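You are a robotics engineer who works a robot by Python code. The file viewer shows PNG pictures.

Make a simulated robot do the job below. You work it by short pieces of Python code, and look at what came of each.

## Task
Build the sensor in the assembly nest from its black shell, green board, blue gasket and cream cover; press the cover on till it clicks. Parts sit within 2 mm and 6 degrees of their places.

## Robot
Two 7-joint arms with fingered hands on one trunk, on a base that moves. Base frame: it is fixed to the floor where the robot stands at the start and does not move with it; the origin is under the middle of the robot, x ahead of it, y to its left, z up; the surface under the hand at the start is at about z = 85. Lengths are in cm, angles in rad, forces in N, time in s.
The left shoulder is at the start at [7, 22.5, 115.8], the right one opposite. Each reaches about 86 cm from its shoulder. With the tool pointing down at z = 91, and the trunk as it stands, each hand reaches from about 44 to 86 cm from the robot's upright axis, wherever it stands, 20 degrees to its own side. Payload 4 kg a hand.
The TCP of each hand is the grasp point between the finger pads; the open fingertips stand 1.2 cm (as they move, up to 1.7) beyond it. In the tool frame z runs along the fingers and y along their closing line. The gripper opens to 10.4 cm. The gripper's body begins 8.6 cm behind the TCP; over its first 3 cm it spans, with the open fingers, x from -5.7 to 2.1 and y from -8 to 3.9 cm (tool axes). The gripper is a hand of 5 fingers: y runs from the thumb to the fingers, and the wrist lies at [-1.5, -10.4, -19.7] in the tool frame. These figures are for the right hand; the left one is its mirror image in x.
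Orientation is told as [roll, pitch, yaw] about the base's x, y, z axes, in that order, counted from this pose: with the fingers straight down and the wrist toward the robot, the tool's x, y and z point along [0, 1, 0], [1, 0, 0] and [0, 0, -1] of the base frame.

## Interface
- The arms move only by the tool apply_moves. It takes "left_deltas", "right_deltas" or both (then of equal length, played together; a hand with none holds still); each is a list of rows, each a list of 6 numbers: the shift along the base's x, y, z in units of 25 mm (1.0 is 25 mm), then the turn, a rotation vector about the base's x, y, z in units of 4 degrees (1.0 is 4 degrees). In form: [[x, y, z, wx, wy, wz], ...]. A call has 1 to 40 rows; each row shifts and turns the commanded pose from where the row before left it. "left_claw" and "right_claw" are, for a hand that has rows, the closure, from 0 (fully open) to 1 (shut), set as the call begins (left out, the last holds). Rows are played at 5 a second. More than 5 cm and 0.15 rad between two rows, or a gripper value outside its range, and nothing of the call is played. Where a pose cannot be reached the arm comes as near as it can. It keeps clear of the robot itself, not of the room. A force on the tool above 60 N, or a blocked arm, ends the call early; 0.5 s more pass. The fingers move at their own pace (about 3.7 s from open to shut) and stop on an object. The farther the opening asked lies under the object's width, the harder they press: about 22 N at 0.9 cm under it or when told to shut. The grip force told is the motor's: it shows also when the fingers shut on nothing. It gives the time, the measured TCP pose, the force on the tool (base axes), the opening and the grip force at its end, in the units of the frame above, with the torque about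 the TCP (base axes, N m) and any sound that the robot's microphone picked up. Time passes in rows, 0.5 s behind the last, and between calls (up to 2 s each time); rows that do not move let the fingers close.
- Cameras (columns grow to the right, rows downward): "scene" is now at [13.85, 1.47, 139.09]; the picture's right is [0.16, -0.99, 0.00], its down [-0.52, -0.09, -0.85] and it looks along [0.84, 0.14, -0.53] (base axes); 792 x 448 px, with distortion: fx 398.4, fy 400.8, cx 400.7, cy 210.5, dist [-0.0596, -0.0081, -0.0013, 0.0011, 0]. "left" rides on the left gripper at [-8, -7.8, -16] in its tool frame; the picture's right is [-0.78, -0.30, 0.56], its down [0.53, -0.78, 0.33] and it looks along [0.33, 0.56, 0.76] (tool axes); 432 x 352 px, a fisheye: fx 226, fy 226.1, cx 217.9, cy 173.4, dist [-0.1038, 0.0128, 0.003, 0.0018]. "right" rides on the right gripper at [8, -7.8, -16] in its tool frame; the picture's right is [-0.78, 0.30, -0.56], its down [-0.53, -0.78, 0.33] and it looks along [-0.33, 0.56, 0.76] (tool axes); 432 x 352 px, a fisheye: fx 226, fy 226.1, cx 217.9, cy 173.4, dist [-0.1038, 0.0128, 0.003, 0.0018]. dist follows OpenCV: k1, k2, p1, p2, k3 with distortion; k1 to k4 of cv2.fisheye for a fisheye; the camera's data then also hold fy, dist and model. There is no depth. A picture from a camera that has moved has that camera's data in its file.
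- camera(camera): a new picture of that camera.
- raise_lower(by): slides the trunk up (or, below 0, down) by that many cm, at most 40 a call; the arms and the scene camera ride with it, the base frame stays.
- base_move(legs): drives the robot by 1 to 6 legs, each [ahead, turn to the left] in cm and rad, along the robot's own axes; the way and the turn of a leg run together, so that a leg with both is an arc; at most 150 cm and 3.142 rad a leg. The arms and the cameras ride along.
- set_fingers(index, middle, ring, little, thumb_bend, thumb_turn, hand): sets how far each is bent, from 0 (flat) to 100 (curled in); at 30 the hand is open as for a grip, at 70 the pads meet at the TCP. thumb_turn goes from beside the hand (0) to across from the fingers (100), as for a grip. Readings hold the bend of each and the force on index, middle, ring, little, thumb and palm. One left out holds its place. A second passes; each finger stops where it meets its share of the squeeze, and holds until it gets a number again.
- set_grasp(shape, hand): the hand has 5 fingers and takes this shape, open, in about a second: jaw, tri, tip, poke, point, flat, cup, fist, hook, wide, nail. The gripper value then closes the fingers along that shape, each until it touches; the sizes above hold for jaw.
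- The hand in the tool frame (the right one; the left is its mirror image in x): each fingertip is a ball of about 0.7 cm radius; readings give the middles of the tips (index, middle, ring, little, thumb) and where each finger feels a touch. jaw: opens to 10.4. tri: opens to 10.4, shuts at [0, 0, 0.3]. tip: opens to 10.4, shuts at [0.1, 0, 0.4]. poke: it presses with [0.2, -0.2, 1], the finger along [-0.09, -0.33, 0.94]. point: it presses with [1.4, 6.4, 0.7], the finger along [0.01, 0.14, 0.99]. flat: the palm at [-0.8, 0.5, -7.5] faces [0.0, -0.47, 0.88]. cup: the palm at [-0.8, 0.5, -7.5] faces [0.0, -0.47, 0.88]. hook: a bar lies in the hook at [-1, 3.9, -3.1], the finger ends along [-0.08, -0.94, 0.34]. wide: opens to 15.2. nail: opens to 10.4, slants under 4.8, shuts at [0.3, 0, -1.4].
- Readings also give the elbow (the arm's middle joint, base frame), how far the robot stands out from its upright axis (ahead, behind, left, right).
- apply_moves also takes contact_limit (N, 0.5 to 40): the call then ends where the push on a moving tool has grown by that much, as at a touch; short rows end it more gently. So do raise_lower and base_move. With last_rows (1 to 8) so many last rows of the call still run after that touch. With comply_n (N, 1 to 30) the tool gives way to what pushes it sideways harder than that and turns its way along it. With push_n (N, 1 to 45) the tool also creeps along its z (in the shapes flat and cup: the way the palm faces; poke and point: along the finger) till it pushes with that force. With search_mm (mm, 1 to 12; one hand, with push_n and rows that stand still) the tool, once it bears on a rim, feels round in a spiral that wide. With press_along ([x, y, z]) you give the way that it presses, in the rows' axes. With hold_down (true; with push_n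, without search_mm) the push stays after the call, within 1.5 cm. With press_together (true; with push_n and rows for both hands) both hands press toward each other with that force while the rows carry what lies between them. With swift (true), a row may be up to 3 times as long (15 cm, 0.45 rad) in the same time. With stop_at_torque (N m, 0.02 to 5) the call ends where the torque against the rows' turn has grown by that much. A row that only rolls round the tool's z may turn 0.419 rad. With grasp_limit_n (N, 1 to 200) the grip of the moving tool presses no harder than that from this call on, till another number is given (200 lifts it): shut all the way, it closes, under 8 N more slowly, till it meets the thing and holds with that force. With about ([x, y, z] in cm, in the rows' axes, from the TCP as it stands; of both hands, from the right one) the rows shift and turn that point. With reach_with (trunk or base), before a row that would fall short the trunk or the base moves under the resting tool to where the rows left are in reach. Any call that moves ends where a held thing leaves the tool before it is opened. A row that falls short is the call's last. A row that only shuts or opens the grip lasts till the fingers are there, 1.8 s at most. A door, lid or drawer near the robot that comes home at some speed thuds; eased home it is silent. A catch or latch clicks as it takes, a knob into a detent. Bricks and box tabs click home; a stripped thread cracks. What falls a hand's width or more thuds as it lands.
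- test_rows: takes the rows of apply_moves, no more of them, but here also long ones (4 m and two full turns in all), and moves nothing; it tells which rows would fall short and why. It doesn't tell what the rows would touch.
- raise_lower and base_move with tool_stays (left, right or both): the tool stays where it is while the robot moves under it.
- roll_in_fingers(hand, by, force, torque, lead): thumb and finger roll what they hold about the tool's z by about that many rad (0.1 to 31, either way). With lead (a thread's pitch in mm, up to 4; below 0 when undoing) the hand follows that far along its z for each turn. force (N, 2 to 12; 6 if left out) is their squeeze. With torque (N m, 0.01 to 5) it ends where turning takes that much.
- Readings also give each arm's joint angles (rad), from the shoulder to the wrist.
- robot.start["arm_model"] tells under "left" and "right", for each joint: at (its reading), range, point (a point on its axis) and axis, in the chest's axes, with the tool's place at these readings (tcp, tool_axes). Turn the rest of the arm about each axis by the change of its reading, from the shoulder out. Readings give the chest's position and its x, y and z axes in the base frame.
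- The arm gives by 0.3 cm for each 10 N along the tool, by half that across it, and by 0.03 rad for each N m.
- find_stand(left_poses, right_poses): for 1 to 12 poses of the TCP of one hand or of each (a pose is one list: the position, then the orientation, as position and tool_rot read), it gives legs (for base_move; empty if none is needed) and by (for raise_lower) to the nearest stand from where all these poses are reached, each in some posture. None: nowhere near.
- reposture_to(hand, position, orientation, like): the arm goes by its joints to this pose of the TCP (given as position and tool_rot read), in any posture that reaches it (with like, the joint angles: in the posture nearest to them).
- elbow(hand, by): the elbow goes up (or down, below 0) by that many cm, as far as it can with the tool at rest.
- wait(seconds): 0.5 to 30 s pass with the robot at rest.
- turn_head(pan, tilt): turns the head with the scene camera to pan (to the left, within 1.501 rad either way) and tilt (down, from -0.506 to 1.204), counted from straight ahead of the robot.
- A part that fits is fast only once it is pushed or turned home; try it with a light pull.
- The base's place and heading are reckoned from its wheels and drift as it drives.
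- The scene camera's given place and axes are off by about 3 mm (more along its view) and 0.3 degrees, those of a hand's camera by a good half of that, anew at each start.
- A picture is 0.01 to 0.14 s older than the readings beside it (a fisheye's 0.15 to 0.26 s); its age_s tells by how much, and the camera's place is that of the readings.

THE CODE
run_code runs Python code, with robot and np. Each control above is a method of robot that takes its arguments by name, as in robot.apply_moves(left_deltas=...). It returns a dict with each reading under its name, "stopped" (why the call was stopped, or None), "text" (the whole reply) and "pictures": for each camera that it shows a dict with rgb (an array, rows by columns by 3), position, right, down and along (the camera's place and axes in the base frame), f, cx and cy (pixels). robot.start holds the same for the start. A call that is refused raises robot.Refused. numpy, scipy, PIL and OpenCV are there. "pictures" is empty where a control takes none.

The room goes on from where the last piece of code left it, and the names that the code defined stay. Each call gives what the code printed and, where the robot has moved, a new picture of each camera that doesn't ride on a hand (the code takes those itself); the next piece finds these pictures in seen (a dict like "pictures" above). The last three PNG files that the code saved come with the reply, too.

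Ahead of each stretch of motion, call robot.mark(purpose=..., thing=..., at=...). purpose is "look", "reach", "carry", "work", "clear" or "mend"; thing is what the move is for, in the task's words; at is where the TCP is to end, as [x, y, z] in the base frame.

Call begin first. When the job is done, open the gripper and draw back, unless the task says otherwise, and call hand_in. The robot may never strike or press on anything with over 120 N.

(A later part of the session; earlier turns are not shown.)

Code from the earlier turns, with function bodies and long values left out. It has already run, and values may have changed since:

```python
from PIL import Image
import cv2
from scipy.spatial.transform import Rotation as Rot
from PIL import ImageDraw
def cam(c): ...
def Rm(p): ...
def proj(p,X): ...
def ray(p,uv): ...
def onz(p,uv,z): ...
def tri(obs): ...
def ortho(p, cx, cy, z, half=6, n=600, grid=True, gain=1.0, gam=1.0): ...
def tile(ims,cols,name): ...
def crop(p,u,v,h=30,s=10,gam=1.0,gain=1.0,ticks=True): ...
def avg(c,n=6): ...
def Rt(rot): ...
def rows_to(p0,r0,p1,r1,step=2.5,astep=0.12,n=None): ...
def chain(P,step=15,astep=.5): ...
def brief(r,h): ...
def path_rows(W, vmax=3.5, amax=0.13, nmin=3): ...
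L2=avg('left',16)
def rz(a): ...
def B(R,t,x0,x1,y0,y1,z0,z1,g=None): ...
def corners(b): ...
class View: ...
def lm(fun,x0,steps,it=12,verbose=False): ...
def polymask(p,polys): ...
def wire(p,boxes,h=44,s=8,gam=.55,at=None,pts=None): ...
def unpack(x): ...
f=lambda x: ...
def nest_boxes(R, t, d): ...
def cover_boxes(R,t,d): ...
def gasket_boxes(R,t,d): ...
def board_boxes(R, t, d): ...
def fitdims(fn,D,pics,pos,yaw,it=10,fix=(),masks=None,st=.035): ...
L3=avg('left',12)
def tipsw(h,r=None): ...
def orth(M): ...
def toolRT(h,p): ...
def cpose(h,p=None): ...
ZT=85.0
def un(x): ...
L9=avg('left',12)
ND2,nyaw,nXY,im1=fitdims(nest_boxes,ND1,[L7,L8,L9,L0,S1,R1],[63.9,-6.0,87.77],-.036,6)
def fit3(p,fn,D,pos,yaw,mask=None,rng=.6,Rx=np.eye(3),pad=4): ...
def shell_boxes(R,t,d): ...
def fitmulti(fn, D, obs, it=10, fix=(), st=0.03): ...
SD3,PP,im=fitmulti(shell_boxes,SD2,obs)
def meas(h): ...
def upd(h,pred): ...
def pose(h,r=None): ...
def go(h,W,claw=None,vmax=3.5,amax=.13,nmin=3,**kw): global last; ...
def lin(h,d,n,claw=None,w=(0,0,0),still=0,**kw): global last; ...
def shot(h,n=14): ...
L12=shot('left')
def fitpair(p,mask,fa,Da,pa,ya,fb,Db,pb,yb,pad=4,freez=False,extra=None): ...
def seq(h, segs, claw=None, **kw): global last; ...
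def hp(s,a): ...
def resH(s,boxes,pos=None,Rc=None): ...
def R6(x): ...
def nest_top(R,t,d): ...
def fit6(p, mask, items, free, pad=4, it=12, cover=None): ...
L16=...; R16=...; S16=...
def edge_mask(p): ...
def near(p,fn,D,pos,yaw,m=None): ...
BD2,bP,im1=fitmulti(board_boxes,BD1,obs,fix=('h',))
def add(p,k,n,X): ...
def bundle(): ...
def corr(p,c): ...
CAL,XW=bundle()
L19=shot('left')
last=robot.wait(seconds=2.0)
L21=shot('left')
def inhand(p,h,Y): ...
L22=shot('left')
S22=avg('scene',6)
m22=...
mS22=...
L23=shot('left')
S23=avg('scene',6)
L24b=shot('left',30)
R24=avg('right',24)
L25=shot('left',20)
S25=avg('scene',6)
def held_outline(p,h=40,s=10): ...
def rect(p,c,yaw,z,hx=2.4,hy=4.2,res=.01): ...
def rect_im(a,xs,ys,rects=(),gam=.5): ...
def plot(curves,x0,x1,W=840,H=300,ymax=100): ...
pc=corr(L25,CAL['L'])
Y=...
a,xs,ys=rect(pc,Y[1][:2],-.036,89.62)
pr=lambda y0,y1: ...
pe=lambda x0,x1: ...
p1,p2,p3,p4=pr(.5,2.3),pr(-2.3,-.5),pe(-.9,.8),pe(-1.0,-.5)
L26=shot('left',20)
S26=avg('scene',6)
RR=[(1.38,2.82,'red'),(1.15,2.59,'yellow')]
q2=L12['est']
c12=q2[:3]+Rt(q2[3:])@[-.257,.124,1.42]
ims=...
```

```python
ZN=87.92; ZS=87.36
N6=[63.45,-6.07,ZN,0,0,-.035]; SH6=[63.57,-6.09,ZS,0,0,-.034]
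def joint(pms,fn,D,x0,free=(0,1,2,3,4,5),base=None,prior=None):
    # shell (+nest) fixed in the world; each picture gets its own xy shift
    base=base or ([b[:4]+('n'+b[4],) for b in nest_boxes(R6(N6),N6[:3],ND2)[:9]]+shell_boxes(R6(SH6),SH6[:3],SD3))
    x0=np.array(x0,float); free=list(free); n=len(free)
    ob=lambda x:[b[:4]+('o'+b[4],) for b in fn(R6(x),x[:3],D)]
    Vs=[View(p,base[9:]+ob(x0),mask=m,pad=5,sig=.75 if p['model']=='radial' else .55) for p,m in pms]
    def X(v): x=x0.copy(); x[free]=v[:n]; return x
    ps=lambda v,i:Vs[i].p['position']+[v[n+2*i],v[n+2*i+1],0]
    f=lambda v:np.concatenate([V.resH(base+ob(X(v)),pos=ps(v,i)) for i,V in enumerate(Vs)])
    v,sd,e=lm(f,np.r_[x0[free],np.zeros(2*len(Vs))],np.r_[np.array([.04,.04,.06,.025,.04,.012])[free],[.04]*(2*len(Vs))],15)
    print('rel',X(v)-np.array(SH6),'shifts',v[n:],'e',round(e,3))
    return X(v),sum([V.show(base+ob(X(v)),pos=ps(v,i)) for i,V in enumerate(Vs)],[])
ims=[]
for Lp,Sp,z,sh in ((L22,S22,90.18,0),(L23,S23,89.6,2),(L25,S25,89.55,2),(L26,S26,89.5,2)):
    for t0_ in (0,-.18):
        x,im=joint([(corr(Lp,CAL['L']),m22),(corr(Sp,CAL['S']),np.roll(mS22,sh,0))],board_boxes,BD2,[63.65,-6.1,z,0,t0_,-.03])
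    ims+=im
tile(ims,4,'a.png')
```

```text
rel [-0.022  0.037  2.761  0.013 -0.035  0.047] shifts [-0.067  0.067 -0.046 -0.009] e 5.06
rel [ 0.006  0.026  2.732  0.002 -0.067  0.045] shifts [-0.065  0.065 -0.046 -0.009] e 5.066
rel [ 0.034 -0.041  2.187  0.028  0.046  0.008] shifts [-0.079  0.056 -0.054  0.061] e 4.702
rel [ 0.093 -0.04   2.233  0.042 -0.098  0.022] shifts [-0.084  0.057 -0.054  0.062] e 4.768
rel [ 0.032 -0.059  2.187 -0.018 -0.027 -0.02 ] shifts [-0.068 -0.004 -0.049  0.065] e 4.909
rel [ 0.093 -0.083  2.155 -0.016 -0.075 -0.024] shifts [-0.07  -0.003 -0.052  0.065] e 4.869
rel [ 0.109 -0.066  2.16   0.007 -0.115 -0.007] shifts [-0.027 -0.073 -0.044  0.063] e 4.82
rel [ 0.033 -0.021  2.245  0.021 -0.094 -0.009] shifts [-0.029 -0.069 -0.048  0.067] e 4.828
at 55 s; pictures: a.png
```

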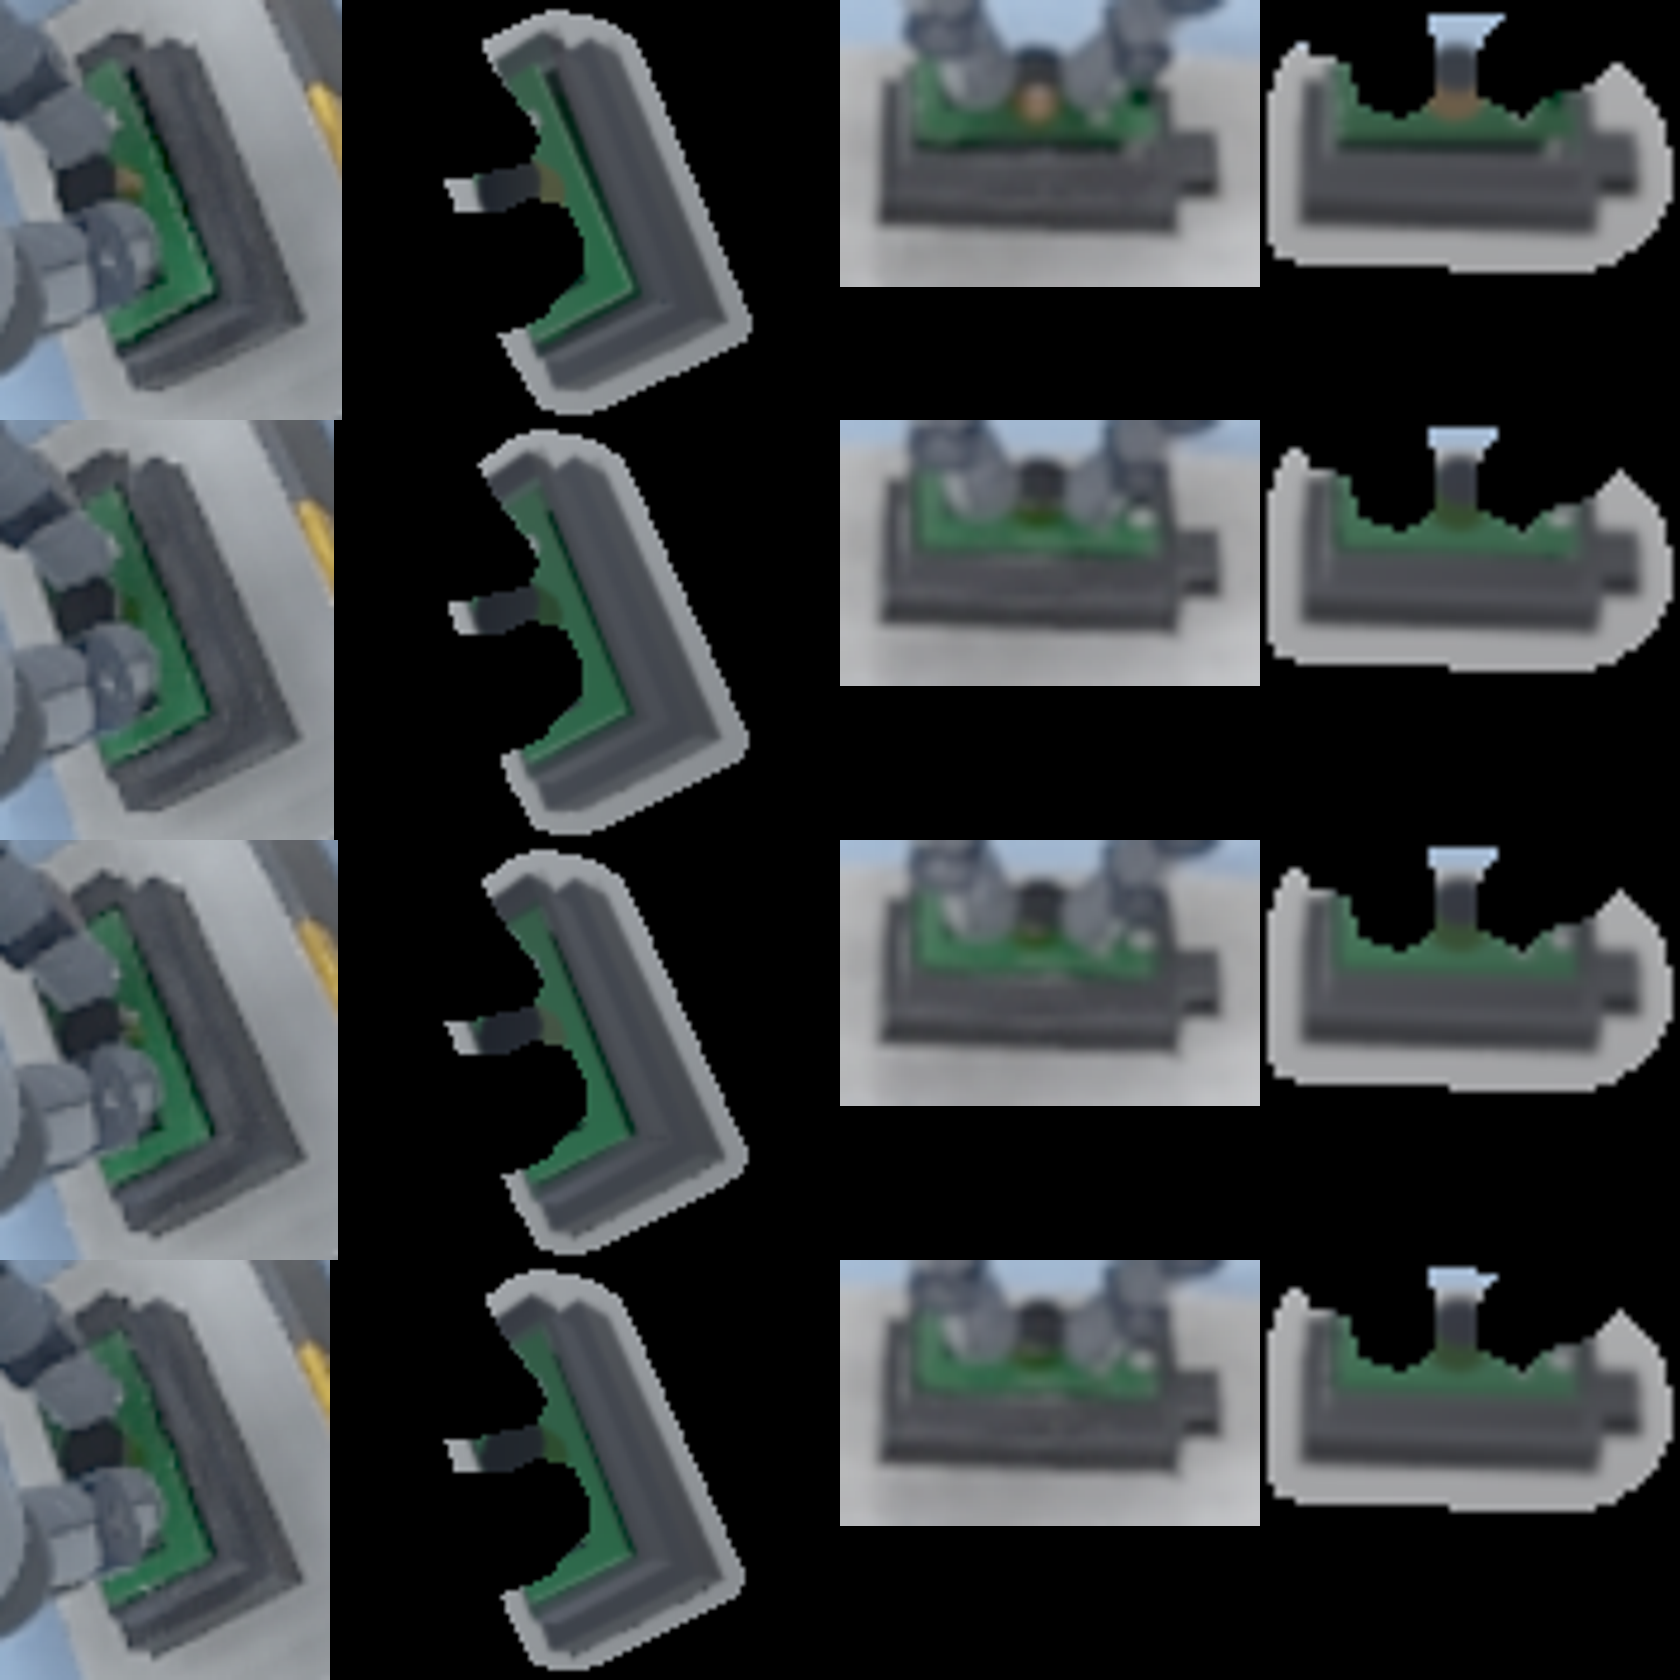

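```python
def raw(h,rows,claw=None,**kw):
    # rows: (dx,dy,dz,wx,wy,wz,n) in cm and rad
    global last
    R=[]; tot=np.zeros(6)
    for r in rows:
        n=r[6]; R+=[[float(v)/n/2.5 for v in r[:3]]+[float(v)/n/np.radians(4) for v in r[3:6]]]*n; tot+=r[:6]
    a={h+'_deltas':R}
    if claw is not None: a[h+'_claw']=float(claw)
    last=robot.apply_moves(**a,**kw); brief(last,h); upd(h,None if 'push_n' in kw else pose(h)+tot); return last
# a turn of +0.07 about y at the TCP swings the board (1.45 below) by -0.10 in x
raw('left',[(0,0,.2,0,0,0,1),(-.02,.03,0,0,.07,0,2)])
L27=shot('left',24); S27=avg('scene',8)
for t0_ in (0,-.1):
    x,im=joint([(corr(L27,CAL['L']),m22),(corr(S27,CAL['S']),np.roll(mS22,1,0))],board_boxes,BD2,[63.55,-6.1,89.7,0,t0_,-.03])
tile([held_outline(L27),crop(S27,438,203,28,14,gam=.5)],2,'a.png')
```

```text
t 56.3 stopped: None
  position [63.38, -6.13, 91.31]
  tool_rot [-0.067, -0.003, -1.617]
  ft_force [0.1, -0.1, 0.0]
  torque [0.01, 0.02, -0.01]
  gripper_width 0.66
  gripper_force 3.2
  finger forces [4.0, 0.1, 0.0, 0.0, 4.1, 0.0]
  fingertips [[-0.13, 1.22, 0.36], [0.76, -0.28, -5.42], [2.42, -0.58, -6.12], [3.61, -0.74, -6.62], [0.03, -1.14, 0.3]]
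  joint angles [1.588, 0.286, -1.759, 1.354, 2.108, -0.904, -0.738]
  * left_touch [[-0.05, 0.72, 0.41], None, None, None, [0.11, -0.65, 0.32]]
  * left joints allow a turn about the tool's z of [1.222, -0.524]
  meas [63.412 -6.117 91.275 -0.067 -0.004 -1.618] est [63.44  -6.072 91.267 -0.067 -0.004 -1.618]
rel [ 0.139 -0.132  2.073  0.017 -0.042  0.004] shifts [ 0.071 -0.053 -0.035  0.035] e 5.127
rel [ 0.133 -0.137  2.102  0.002 -0.109  0.003] shifts [ 0.06  -0.049 -0.037  0.033] e 5.173
at 56 s; pictures: scene, a.png
```

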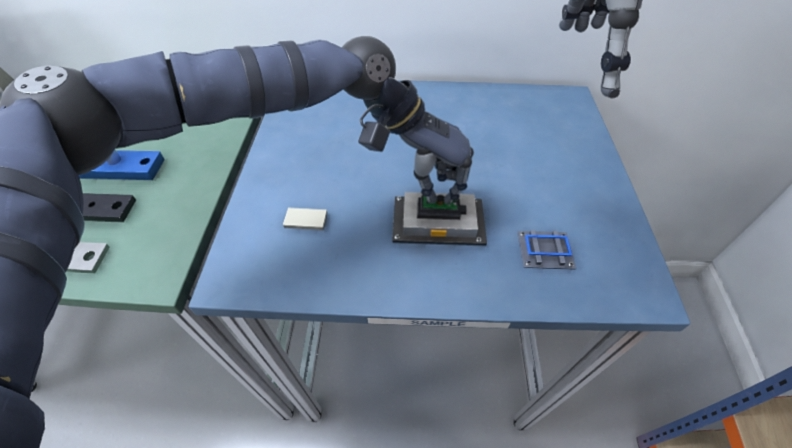

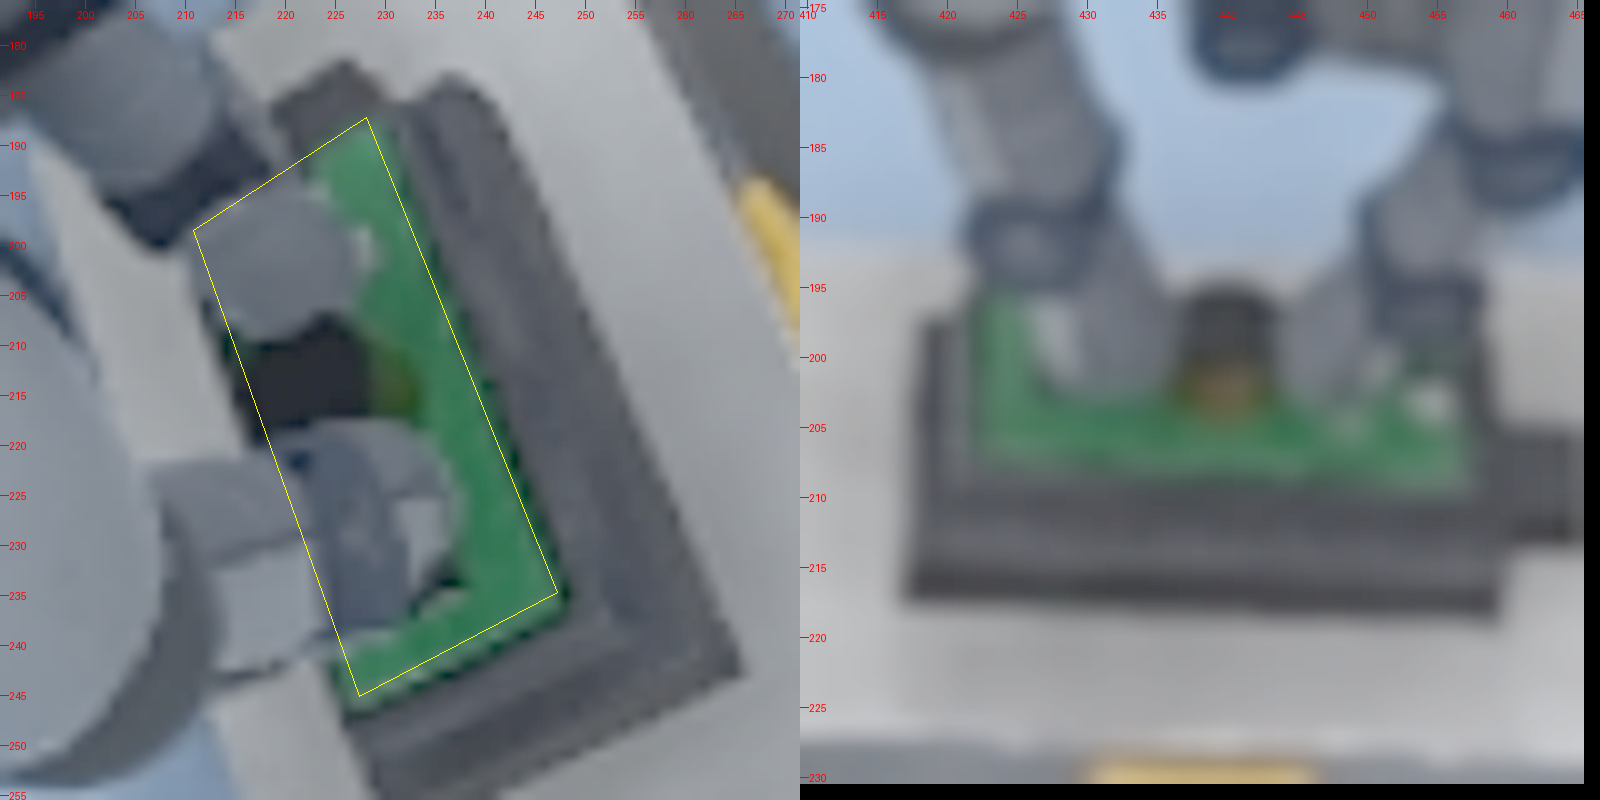

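```python
R27=avg('right',24)
for Sp,sh,z in ((S16,None,0),(S23,2,89.58),(S26,2,89.55),(S27,1,89.72)):
    it=[[nest_boxes,ND2,N6],[shell_boxes,SD3,SH6]]; fr=[(0,1,5),(0,1,5)]
    if sh: it.append([board_boxes,BD2,[63.5,-6.1,z,0,-.04,-.04]]); fr.append((0,1,5))
    print('scene'); fit6(corr(Sp,CAL['S']),None if sh is None else np.roll(mS22,sh,0),it,fr)
for Lp,z in ((L26,89.55),(L27,89.72)):
    print('hand'); fit6(corr(Lp,CAL['L']),m22,[[nest_boxes,ND2,N6],[shell_boxes,SD3,SH6],[board_boxes,BD2,[63.5,-6.1,z,0,-.04,-.04]]],[(0,1,5),(0,1,5),(0,1,5)])
tile([rect_im(*rect(corr(p,CAL['S']),[63.55,-6.14],-.033,89.6,3.2,4.6,.0125)) for p in (S16,S23,S26,S27)],2,'a.png')
tile([rect_im(*rect(corr(p,CAL['R']),[63.6,-6.05],-.033,89.6,3.2,4.6,.0125)) for p in (R16,R24,R27)]+[rect_im(*rect(corr(L27,CAL['L']),[63.5,-6.05],-.033,89.6,3.2,4.6,.0125))],2,'b.png')
```

```text
scene
   [63.438 -6.089 87.92   0.     0.    -0.036]
   [63.598 -6.103 87.36   0.     0.    -0.032]
   e 4.66
scene
   [63.431 -6.09  87.92   0.     0.    -0.036]
   [63.563 -6.142 87.36   0.     0.    -0.025]
   [63.703 -6.2   89.58   0.    -0.04  -0.06 ]
   e 4.56
scene
   [63.432 -6.087 87.92   0.     0.    -0.036]
   [63.55  -6.145 87.36   0.     0.    -0.025]
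   [63.643 -6.185 89.55   0.    -0.04  -0.046]
   e 4.58
scene
   [63.427 -6.092 87.92   0.     0.    -0.036]
   [63.525 -6.132 87.36   0.     0.    -0.04 ]
   [63.452 -6.172 89.72   0.    -0.04  -0.036]
   e 4.61
hand
   [63.517 -5.977 87.92   0.     0.    -0.031]
   [63.603 -6.058 87.36   0.     0.    -0.038]
   [63.616 -6.073 89.55   0.    -0.04  -0.056]
   e 5.11
hand
   [63.468 -6.008 87.92   0.     0.    -0.033]
   [63.485 -6.118 87.36   0.     0.    -0.045]
   [63.536 -6.107 89.72   0.    -0.04  -0.037]
   e 5.22
at 56 s; pictures: a.png, b.png
```

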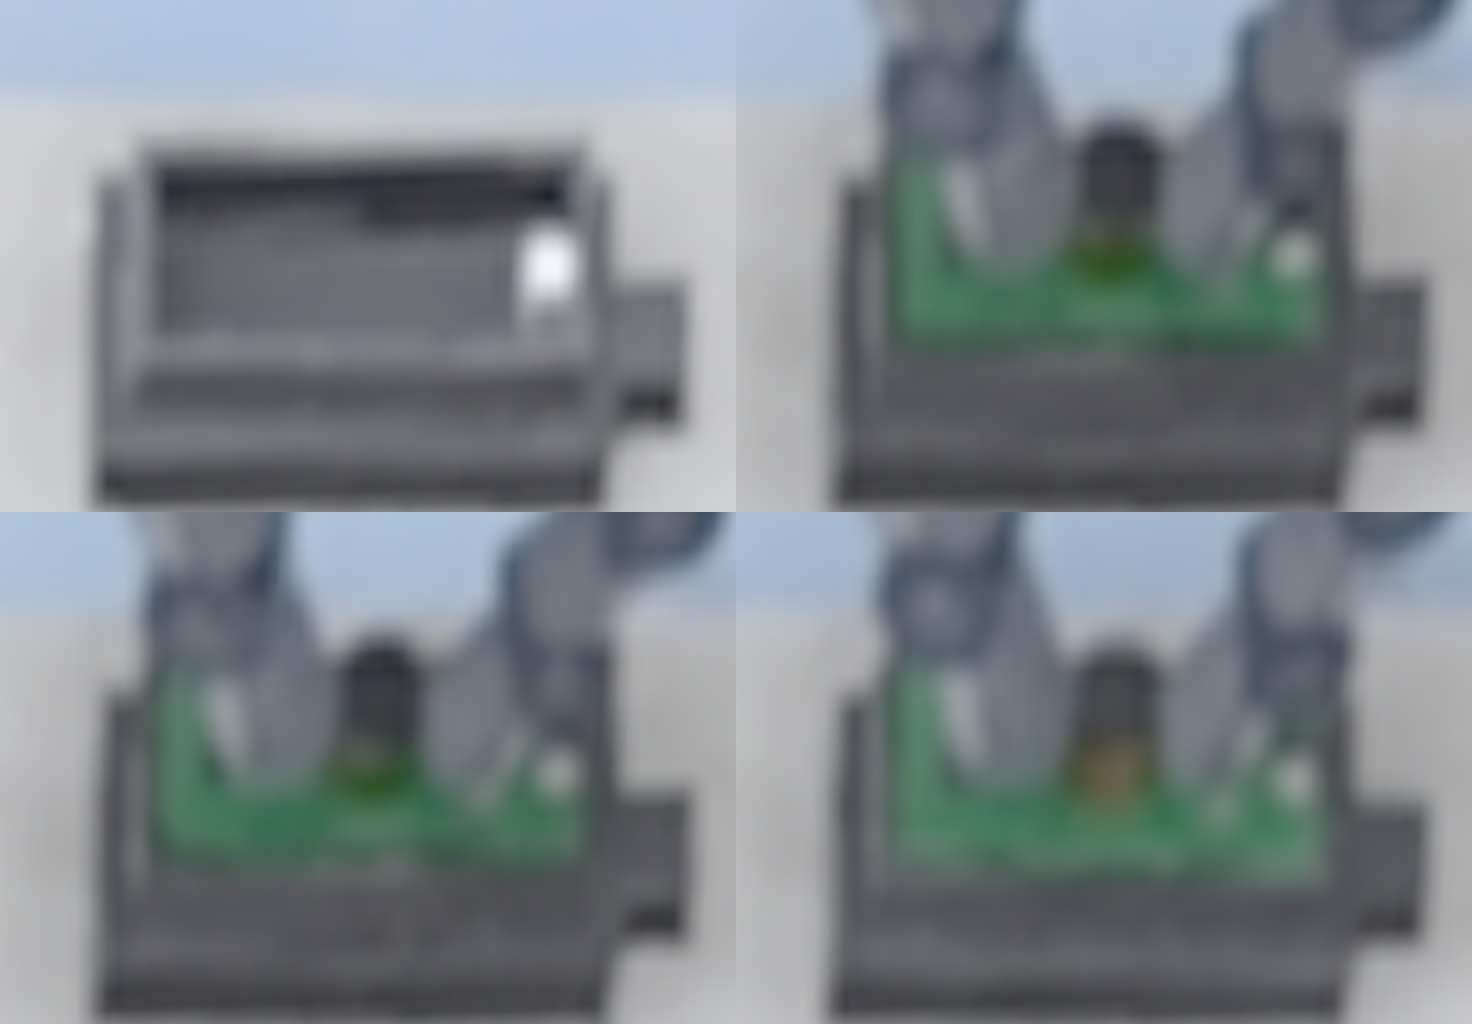

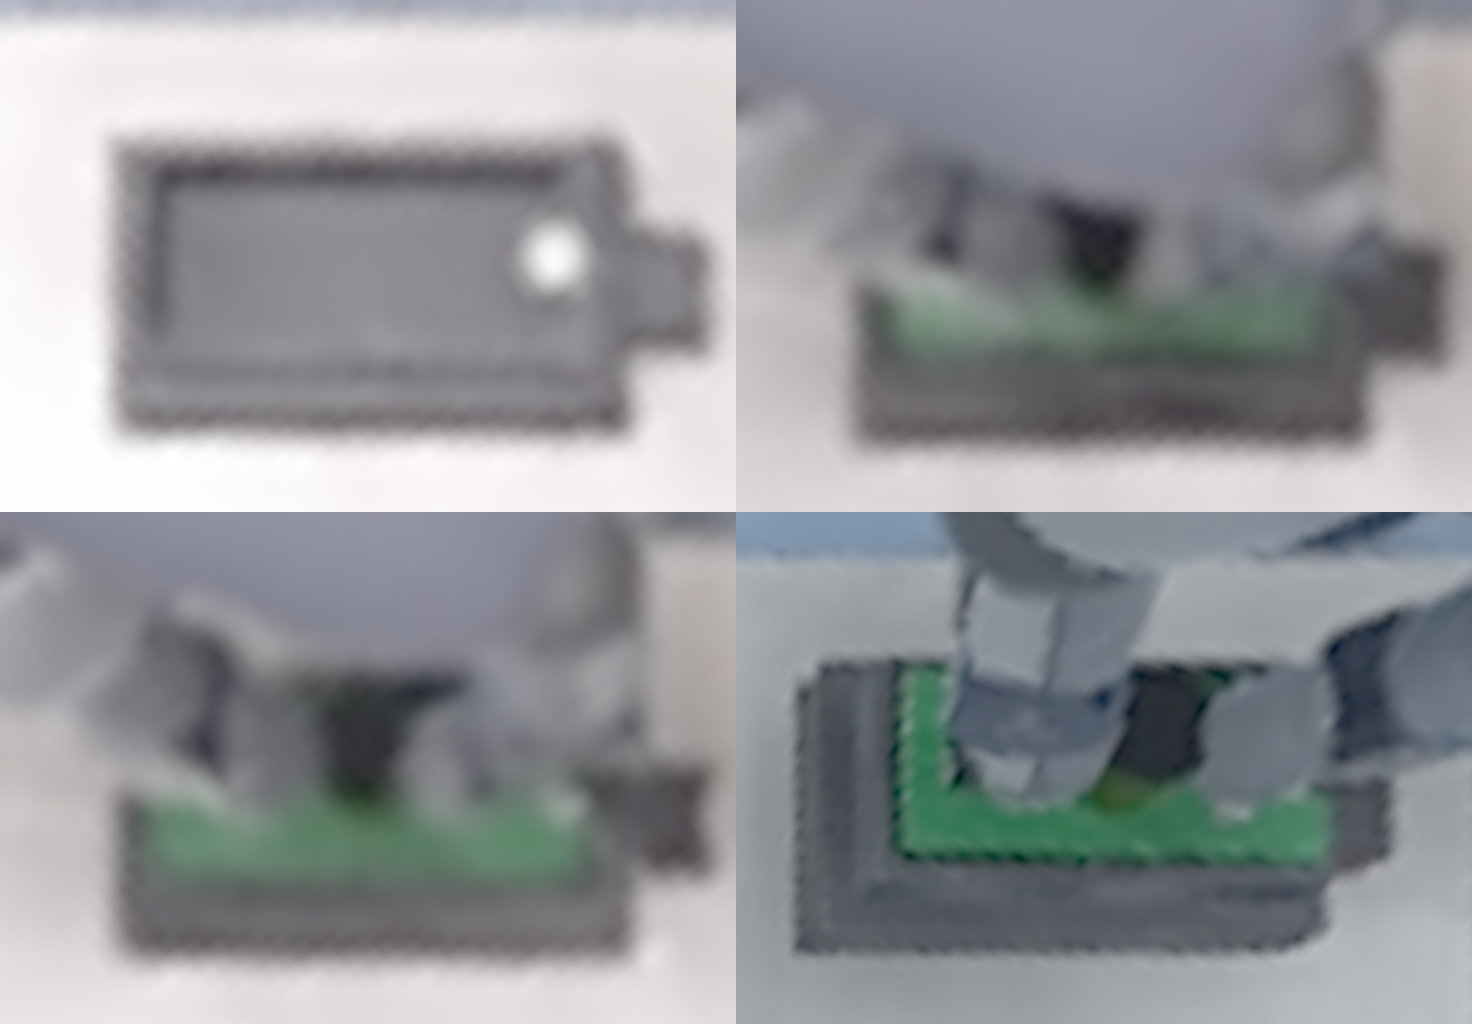

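```python
raw('left',[(0,0,-1.3,0,0,0,10)],contact_limit=2.5)
L28=shot('left',24); S28=avg('scene',8)
tile([held_outline(L28),crop(S28,438,203,28,14,gam=.5)],2,'a.png')
```

```text
t 57.4 stopped: stopped in row 3 (left hand): the force on the tool changed by as much as was asked; the commanded pose now lies on the row's line, as far along as the tool got
  position [63.5, -6.16, 91.21]
  tool_rot [-0.067, -0.003, -1.617]
  ft_force [-0.4, 0.6, 1.2]
  torque [-0.03, 0.01, 0.01]
  gripper_width 0.67
  gripper_force 2.9
  finger forces [4.4, 0.1, 0.0, 0.0, 4.9, 0.0]
  fingertips [[-0.13, 1.22, 0.36], [0.76, -0.28, -5.42], [2.42, -0.58, -6.12], [3.61, -0.74, -6.62], [0.03, -1.14, 0.3]]
  joint angles [1.585, 0.283, -1.758, 1.349, 2.107, -0.906, -0.742]
  * left_touch [[0.0, 0.76, 0.58], None, None, None, [0.0, -0.8, 0.53]]
  * left joints allow a turn about the tool's z of [1.222, -0.524]
  * stopped in row 3 (left hand) the force on the tool changed by as much as was asked; the commanded pose now lies on the row's line, as far along as the tool got
  meas [63.417 -6.18  91.187 -0.068 -0.004 -1.617] est [63.417 -6.18  91.187 -0.068 -0.004 -1.617]
at 57 s; pictures: scene, a.png
```

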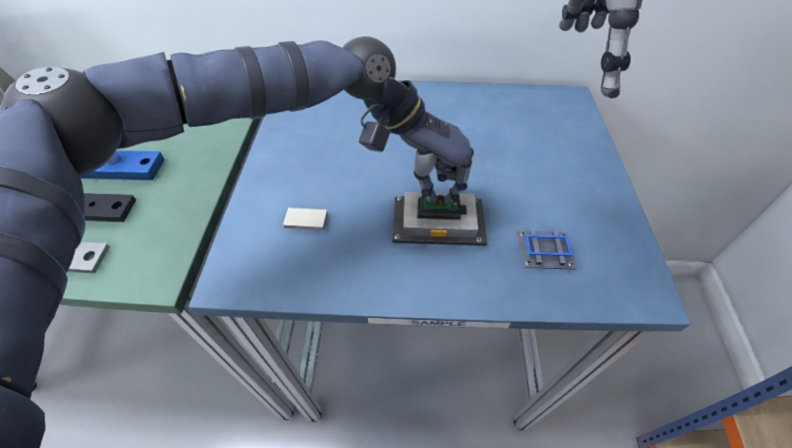

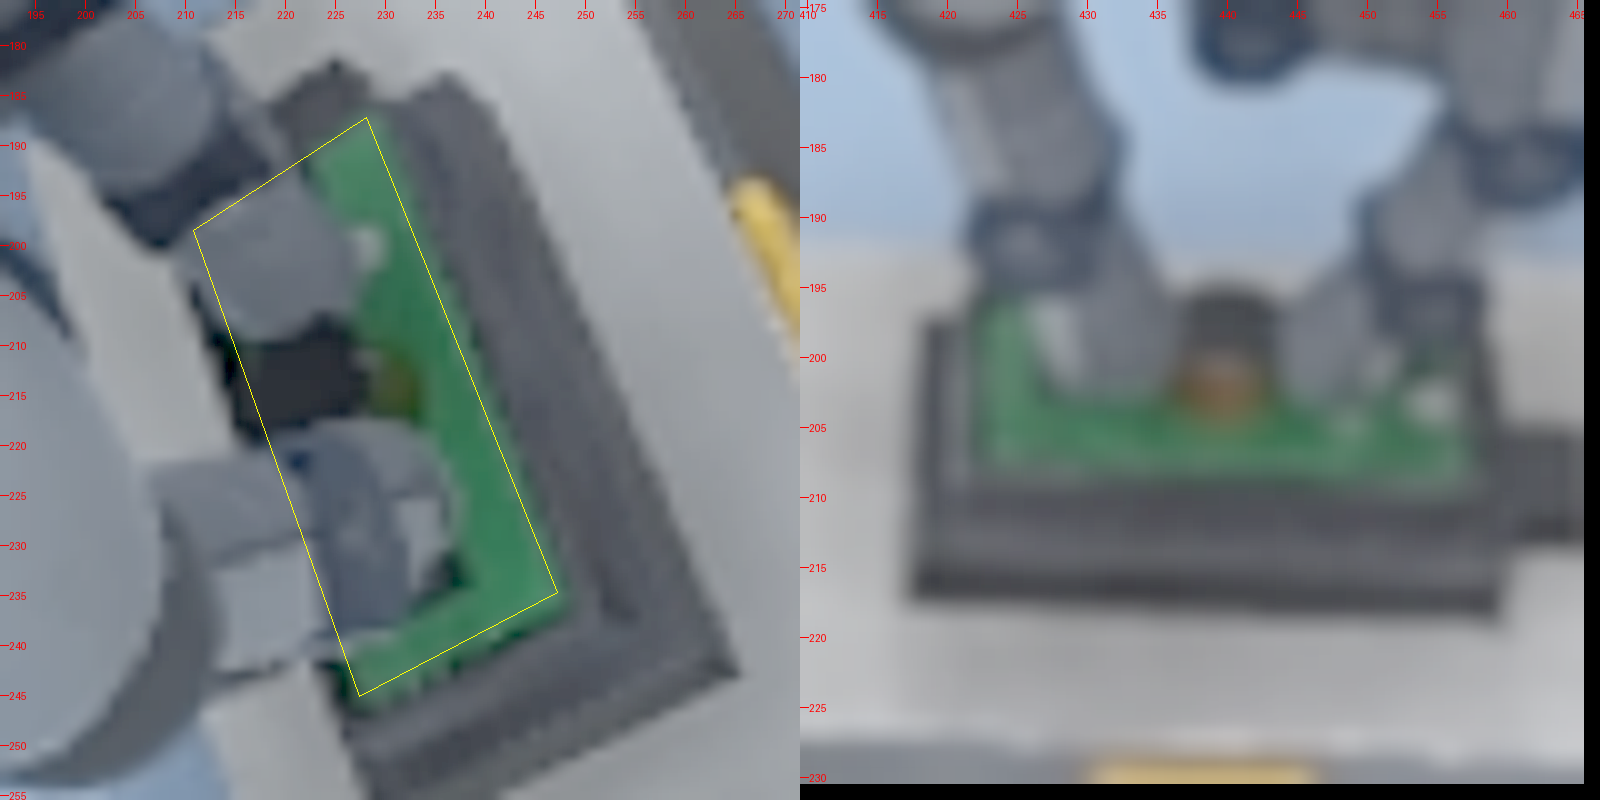

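```python
def gaps(Lp,show=True):
    pc=corr(Lp,CAL['L'])
    import io,contextlib
    with contextlib.redirect_stdout(io.StringIO()):
        Y,_=fit6(pc,m22,[[nest_boxes,ND2,N6],[shell_boxes,SD3,SH6],[board_boxes,BD2,[63.55,-6.1,89.58,0,-.02,-.04]]],[(0,1,5),(0,1),(0,1,5)])
    a,xs,ys=rect(pc,Y[1][:2],-.036,89.6)
    pr=lambda y0,y1:a[:,(ys>y0)&(ys<y1)].mean(1); pe=lambda x0,x1:a[(xs>x0)&(xs<x1)].mean(0)
    lum=lambda p:(p[:,0]+p[:,1])/2; gr=lambda p:(p[:,1]-p[:,0])
    p1,p2,p3,p4,p5,p6=pr(.6,2.3),pr(-2.3,-.6),pe(-.9,0),pe(0,.9),pe(-1.0,-.6),pr(2.1,2.45)
    print(Y[1][:2]-Y[0][:2],Y[2][:2]-Y[1][:2],Y[2][5])
    return [plot([(xs,lum(p1),'black'),(xs,gr(p1),'green'),(xs,lum(p2),'red'),(xs,gr(p2),'cyan')],-1.6,-.7,W=400,H=230,ymax=55),
      plot([(xs,lum(p6),'black'),(xs,gr(p6),'green')],.7,1.6,W=400,H=230,ymax=55),
      plot([(ys,lum(p3),'black'),(ys,gr(p3),'green'),(ys,lum(p4),'red'),(ys,gr(p4),'cyan')],2.2,3.1,W=400,H=230,ymax=55),
      plot([(ys,lum(p5),'black'),(ys,gr(p5),'green')],-3.1,-2.2,W=400,H=230,ymax=55)]
tile(sum([gaps(p) for p in (L23,L24b,L25,L26,L27,L28)],[]),4,'a.png')
```

```text
[ 0.087 -0.028] [-0.002  0.069] -0.043347330264119625
[ 0.11  -0.105] [0.008 0.107] -0.048978881483038424
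[ 0.094 -0.095] [0.015 0.026] -0.062495813463133196
[ 0.089 -0.082] [-0.013  0.005] -0.053588348419985735
[ 0.021 -0.113] [ 0.087 -0.029] -0.03733571875981135
[ 0.028 -0.1  ] [-0.013  0.1  ] -0.027975691319116064
at 57 s; pictures: a.png
```

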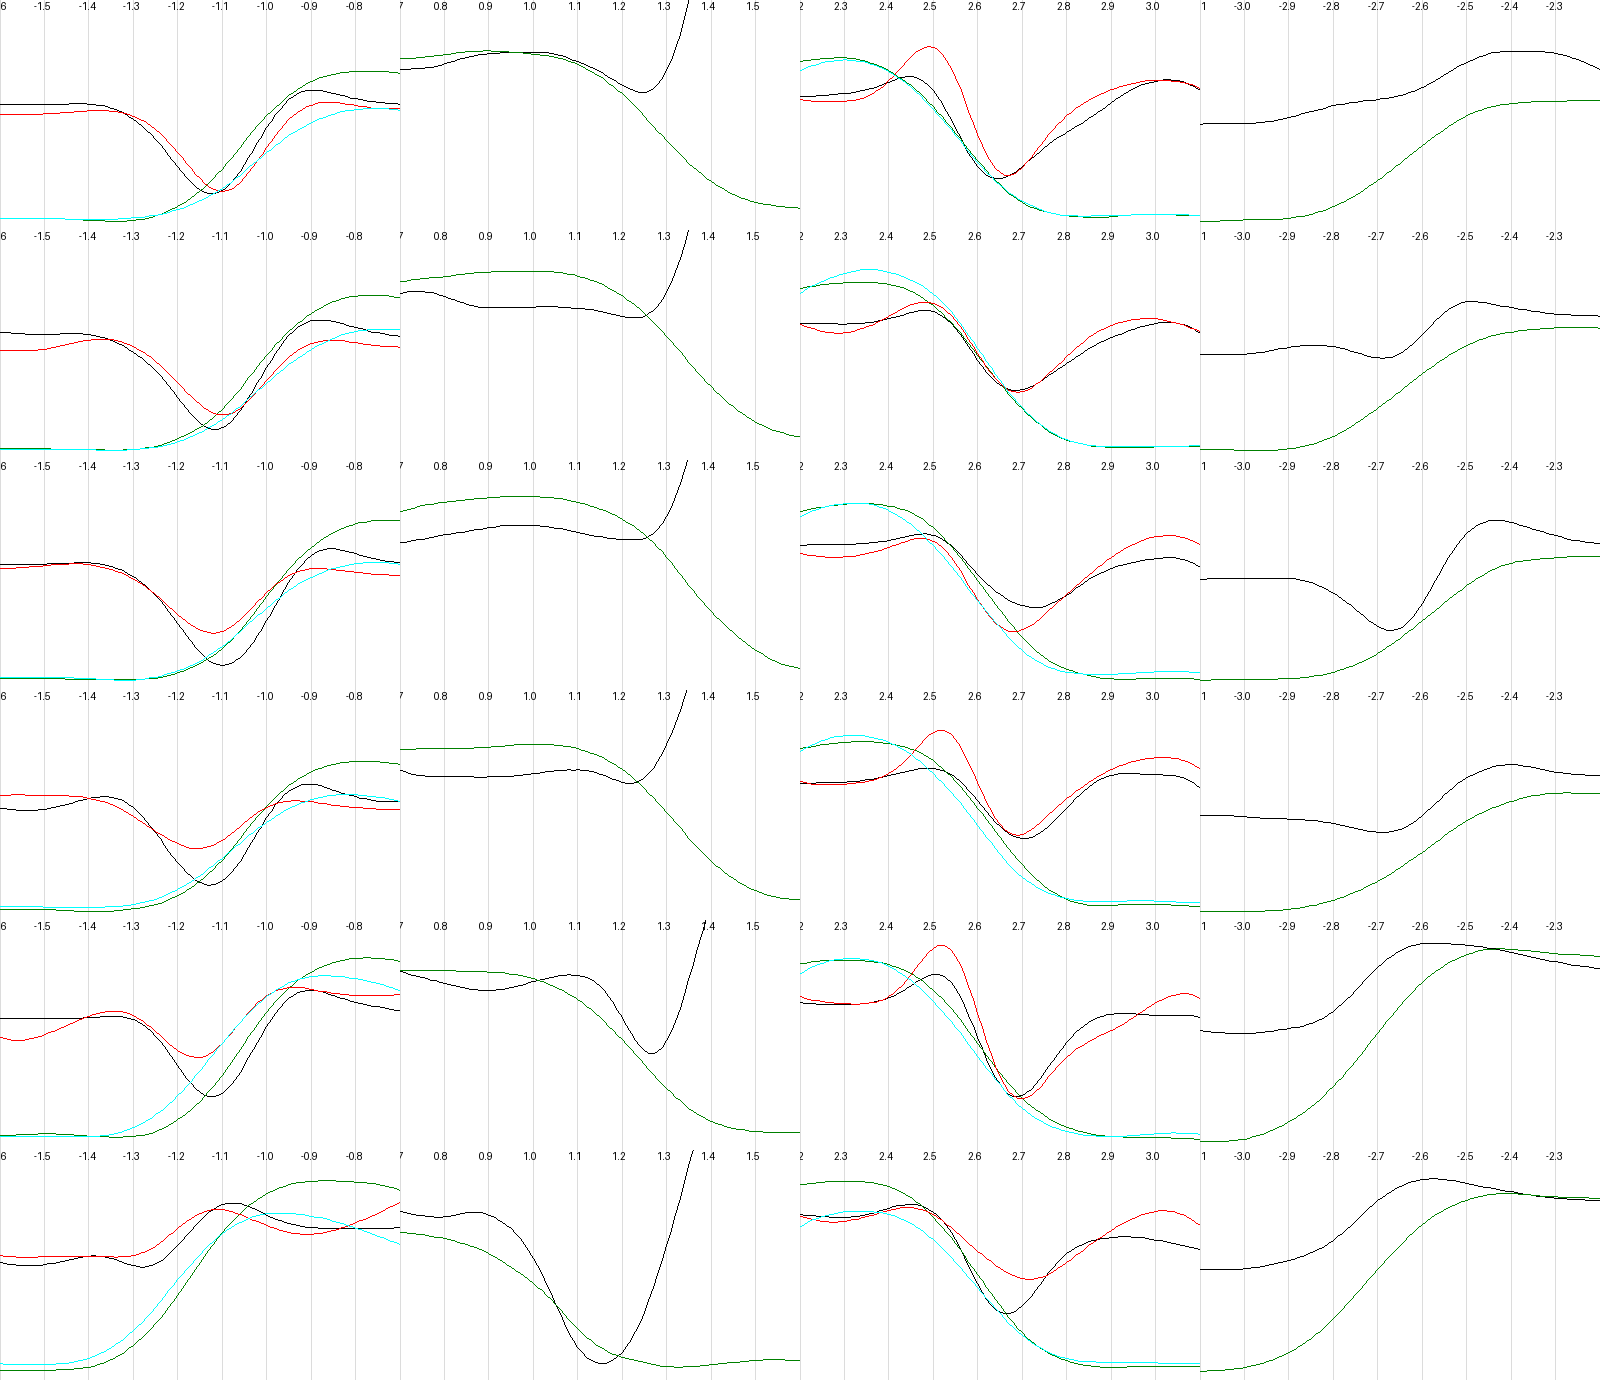

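```python
raw('left',[(0,0,.17,0,0,0,1),(.11,.02,0,0,0,0,2)])
L29=shot('left',24); S29=avg('scene',8)
def hand_prof(p):
    q=p['est']; pc=corr(p,CAL['L']); R=Rot.from_euler('xyz',q[3:]).as_matrix()@rz(1.58); t=q[:3]+Rt(q[3:])@[.05,.02,1.48]
    xs=np.arange(-1.6,1.6,.01); out=[]
    for y0,y1,z in ((2.1,2.4,.16),(-.2,.15,1.14),(-2.4,-1.9,.16)):
        ys=np.linspace(y0,y1,12); P=np.stack([xs[:,None]+0*ys,0*xs[:,None]+ys,np.full((len(xs),12),z)],-1)@R.T+t
        uv=proj(pc,P).astype(np.float32); out.append(cv2.remap(p['rgb'].astype(np.float32),uv[...,0],uv[...,1],cv2.INTER_CUBIC).mean(1))
    g=out[0][:,1]-(out[0][:,0]+out[0][:,2])/2; g2=out[2][:,1]-(out[2][:,0]+out[2][:,2])/2
    lv=lambda g,a,b:g[(xs>a)&(xs<b)].mean()/2
    n=xs[g>lv(g,-.8,-.6)].min(); f=xs[g>lv(g,.6,.85)].max(); n2=xs[g2>lv(g2,-.85,-.7)].min()
    print('near %.2f far %.2f width %.2f near(-y) %.2f'%(n,f,f-n,n2))
    return plot([(xs,g,'green'),(xs,out[0][:,:2].mean(1),'blue'),(xs,out[1][:,:2].mean(1),'black'),(xs,out[1][:,1]-out[1][:,2]+10,'red')],-1.6,1.6,W=800,H=200,ymax=60)
tile([hand_prof(p) for p in (L19,L21,L22,L23,L26,L27,L28,L29)],2,'b.png')
tile(gaps(L29)+[held_outline(L29,40,5),crop(S29,438,203,28,7,gam=.5)],4,'a.png')
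```

```text
t 58.1 stopped: None
  position [63.44, -6.01, 91.44]
  tool_rot [-0.068, -0.003, -1.616]
  ft_force [0.2, 0.2, 0.7]
  torque [-0.01, 0.01, 0.0]
  gripper_width 0.79
  gripper_force 2.9
  finger forces [4.0, 0.1, 0.0, 0.1, 4.0, 0.0]
  fingertips [[-0.13, 1.22, 0.36], [0.76, -0.28, -5.42], [2.42, -0.58, -6.12], [3.61, -0.74, -6.62], [-0.13, -1.19, 0.3]]
  joint angles [1.587, 0.286, -1.756, 1.353, 2.107, -0.909, -0.74]
  * left_touch [[0.03, 0.7, 0.45], None, None, None, [-0.01, -0.65, 0.41]]
  * left joints allow a turn about the tool's z of [1.222, -0.524]
  meas [63.514 -6.044 91.406 -0.068 -0.004 -1.616] est [63.521 -6.108 91.379 -0.068 -0.004 -1.616]
near -1.10 far 1.11 width 2.21 near(-y) -1.13
near -1.12 far 1.10 width 2.22 near(-y) -1.13
near -1.26 far 1.02 width 2.28 near(-y) -1.13
near -1.15 far 1.16 width 2.31 near(-y) -1.13
near -1.03 far 1.34 width 2.37 near(-y) -1.03
near -1.10 far 1.21 width 2.31 near(-y) -1.18
near -1.12 far 1.11 width 2.23 near(-y) -1.18
near -1.25 far 1.05 width 2.30 near(-y) -1.09
[ 0.022 -0.083] [-0.026  0.033] -0.010945980452643122
at 58 s; pictures: scene, b.png, a.png
```

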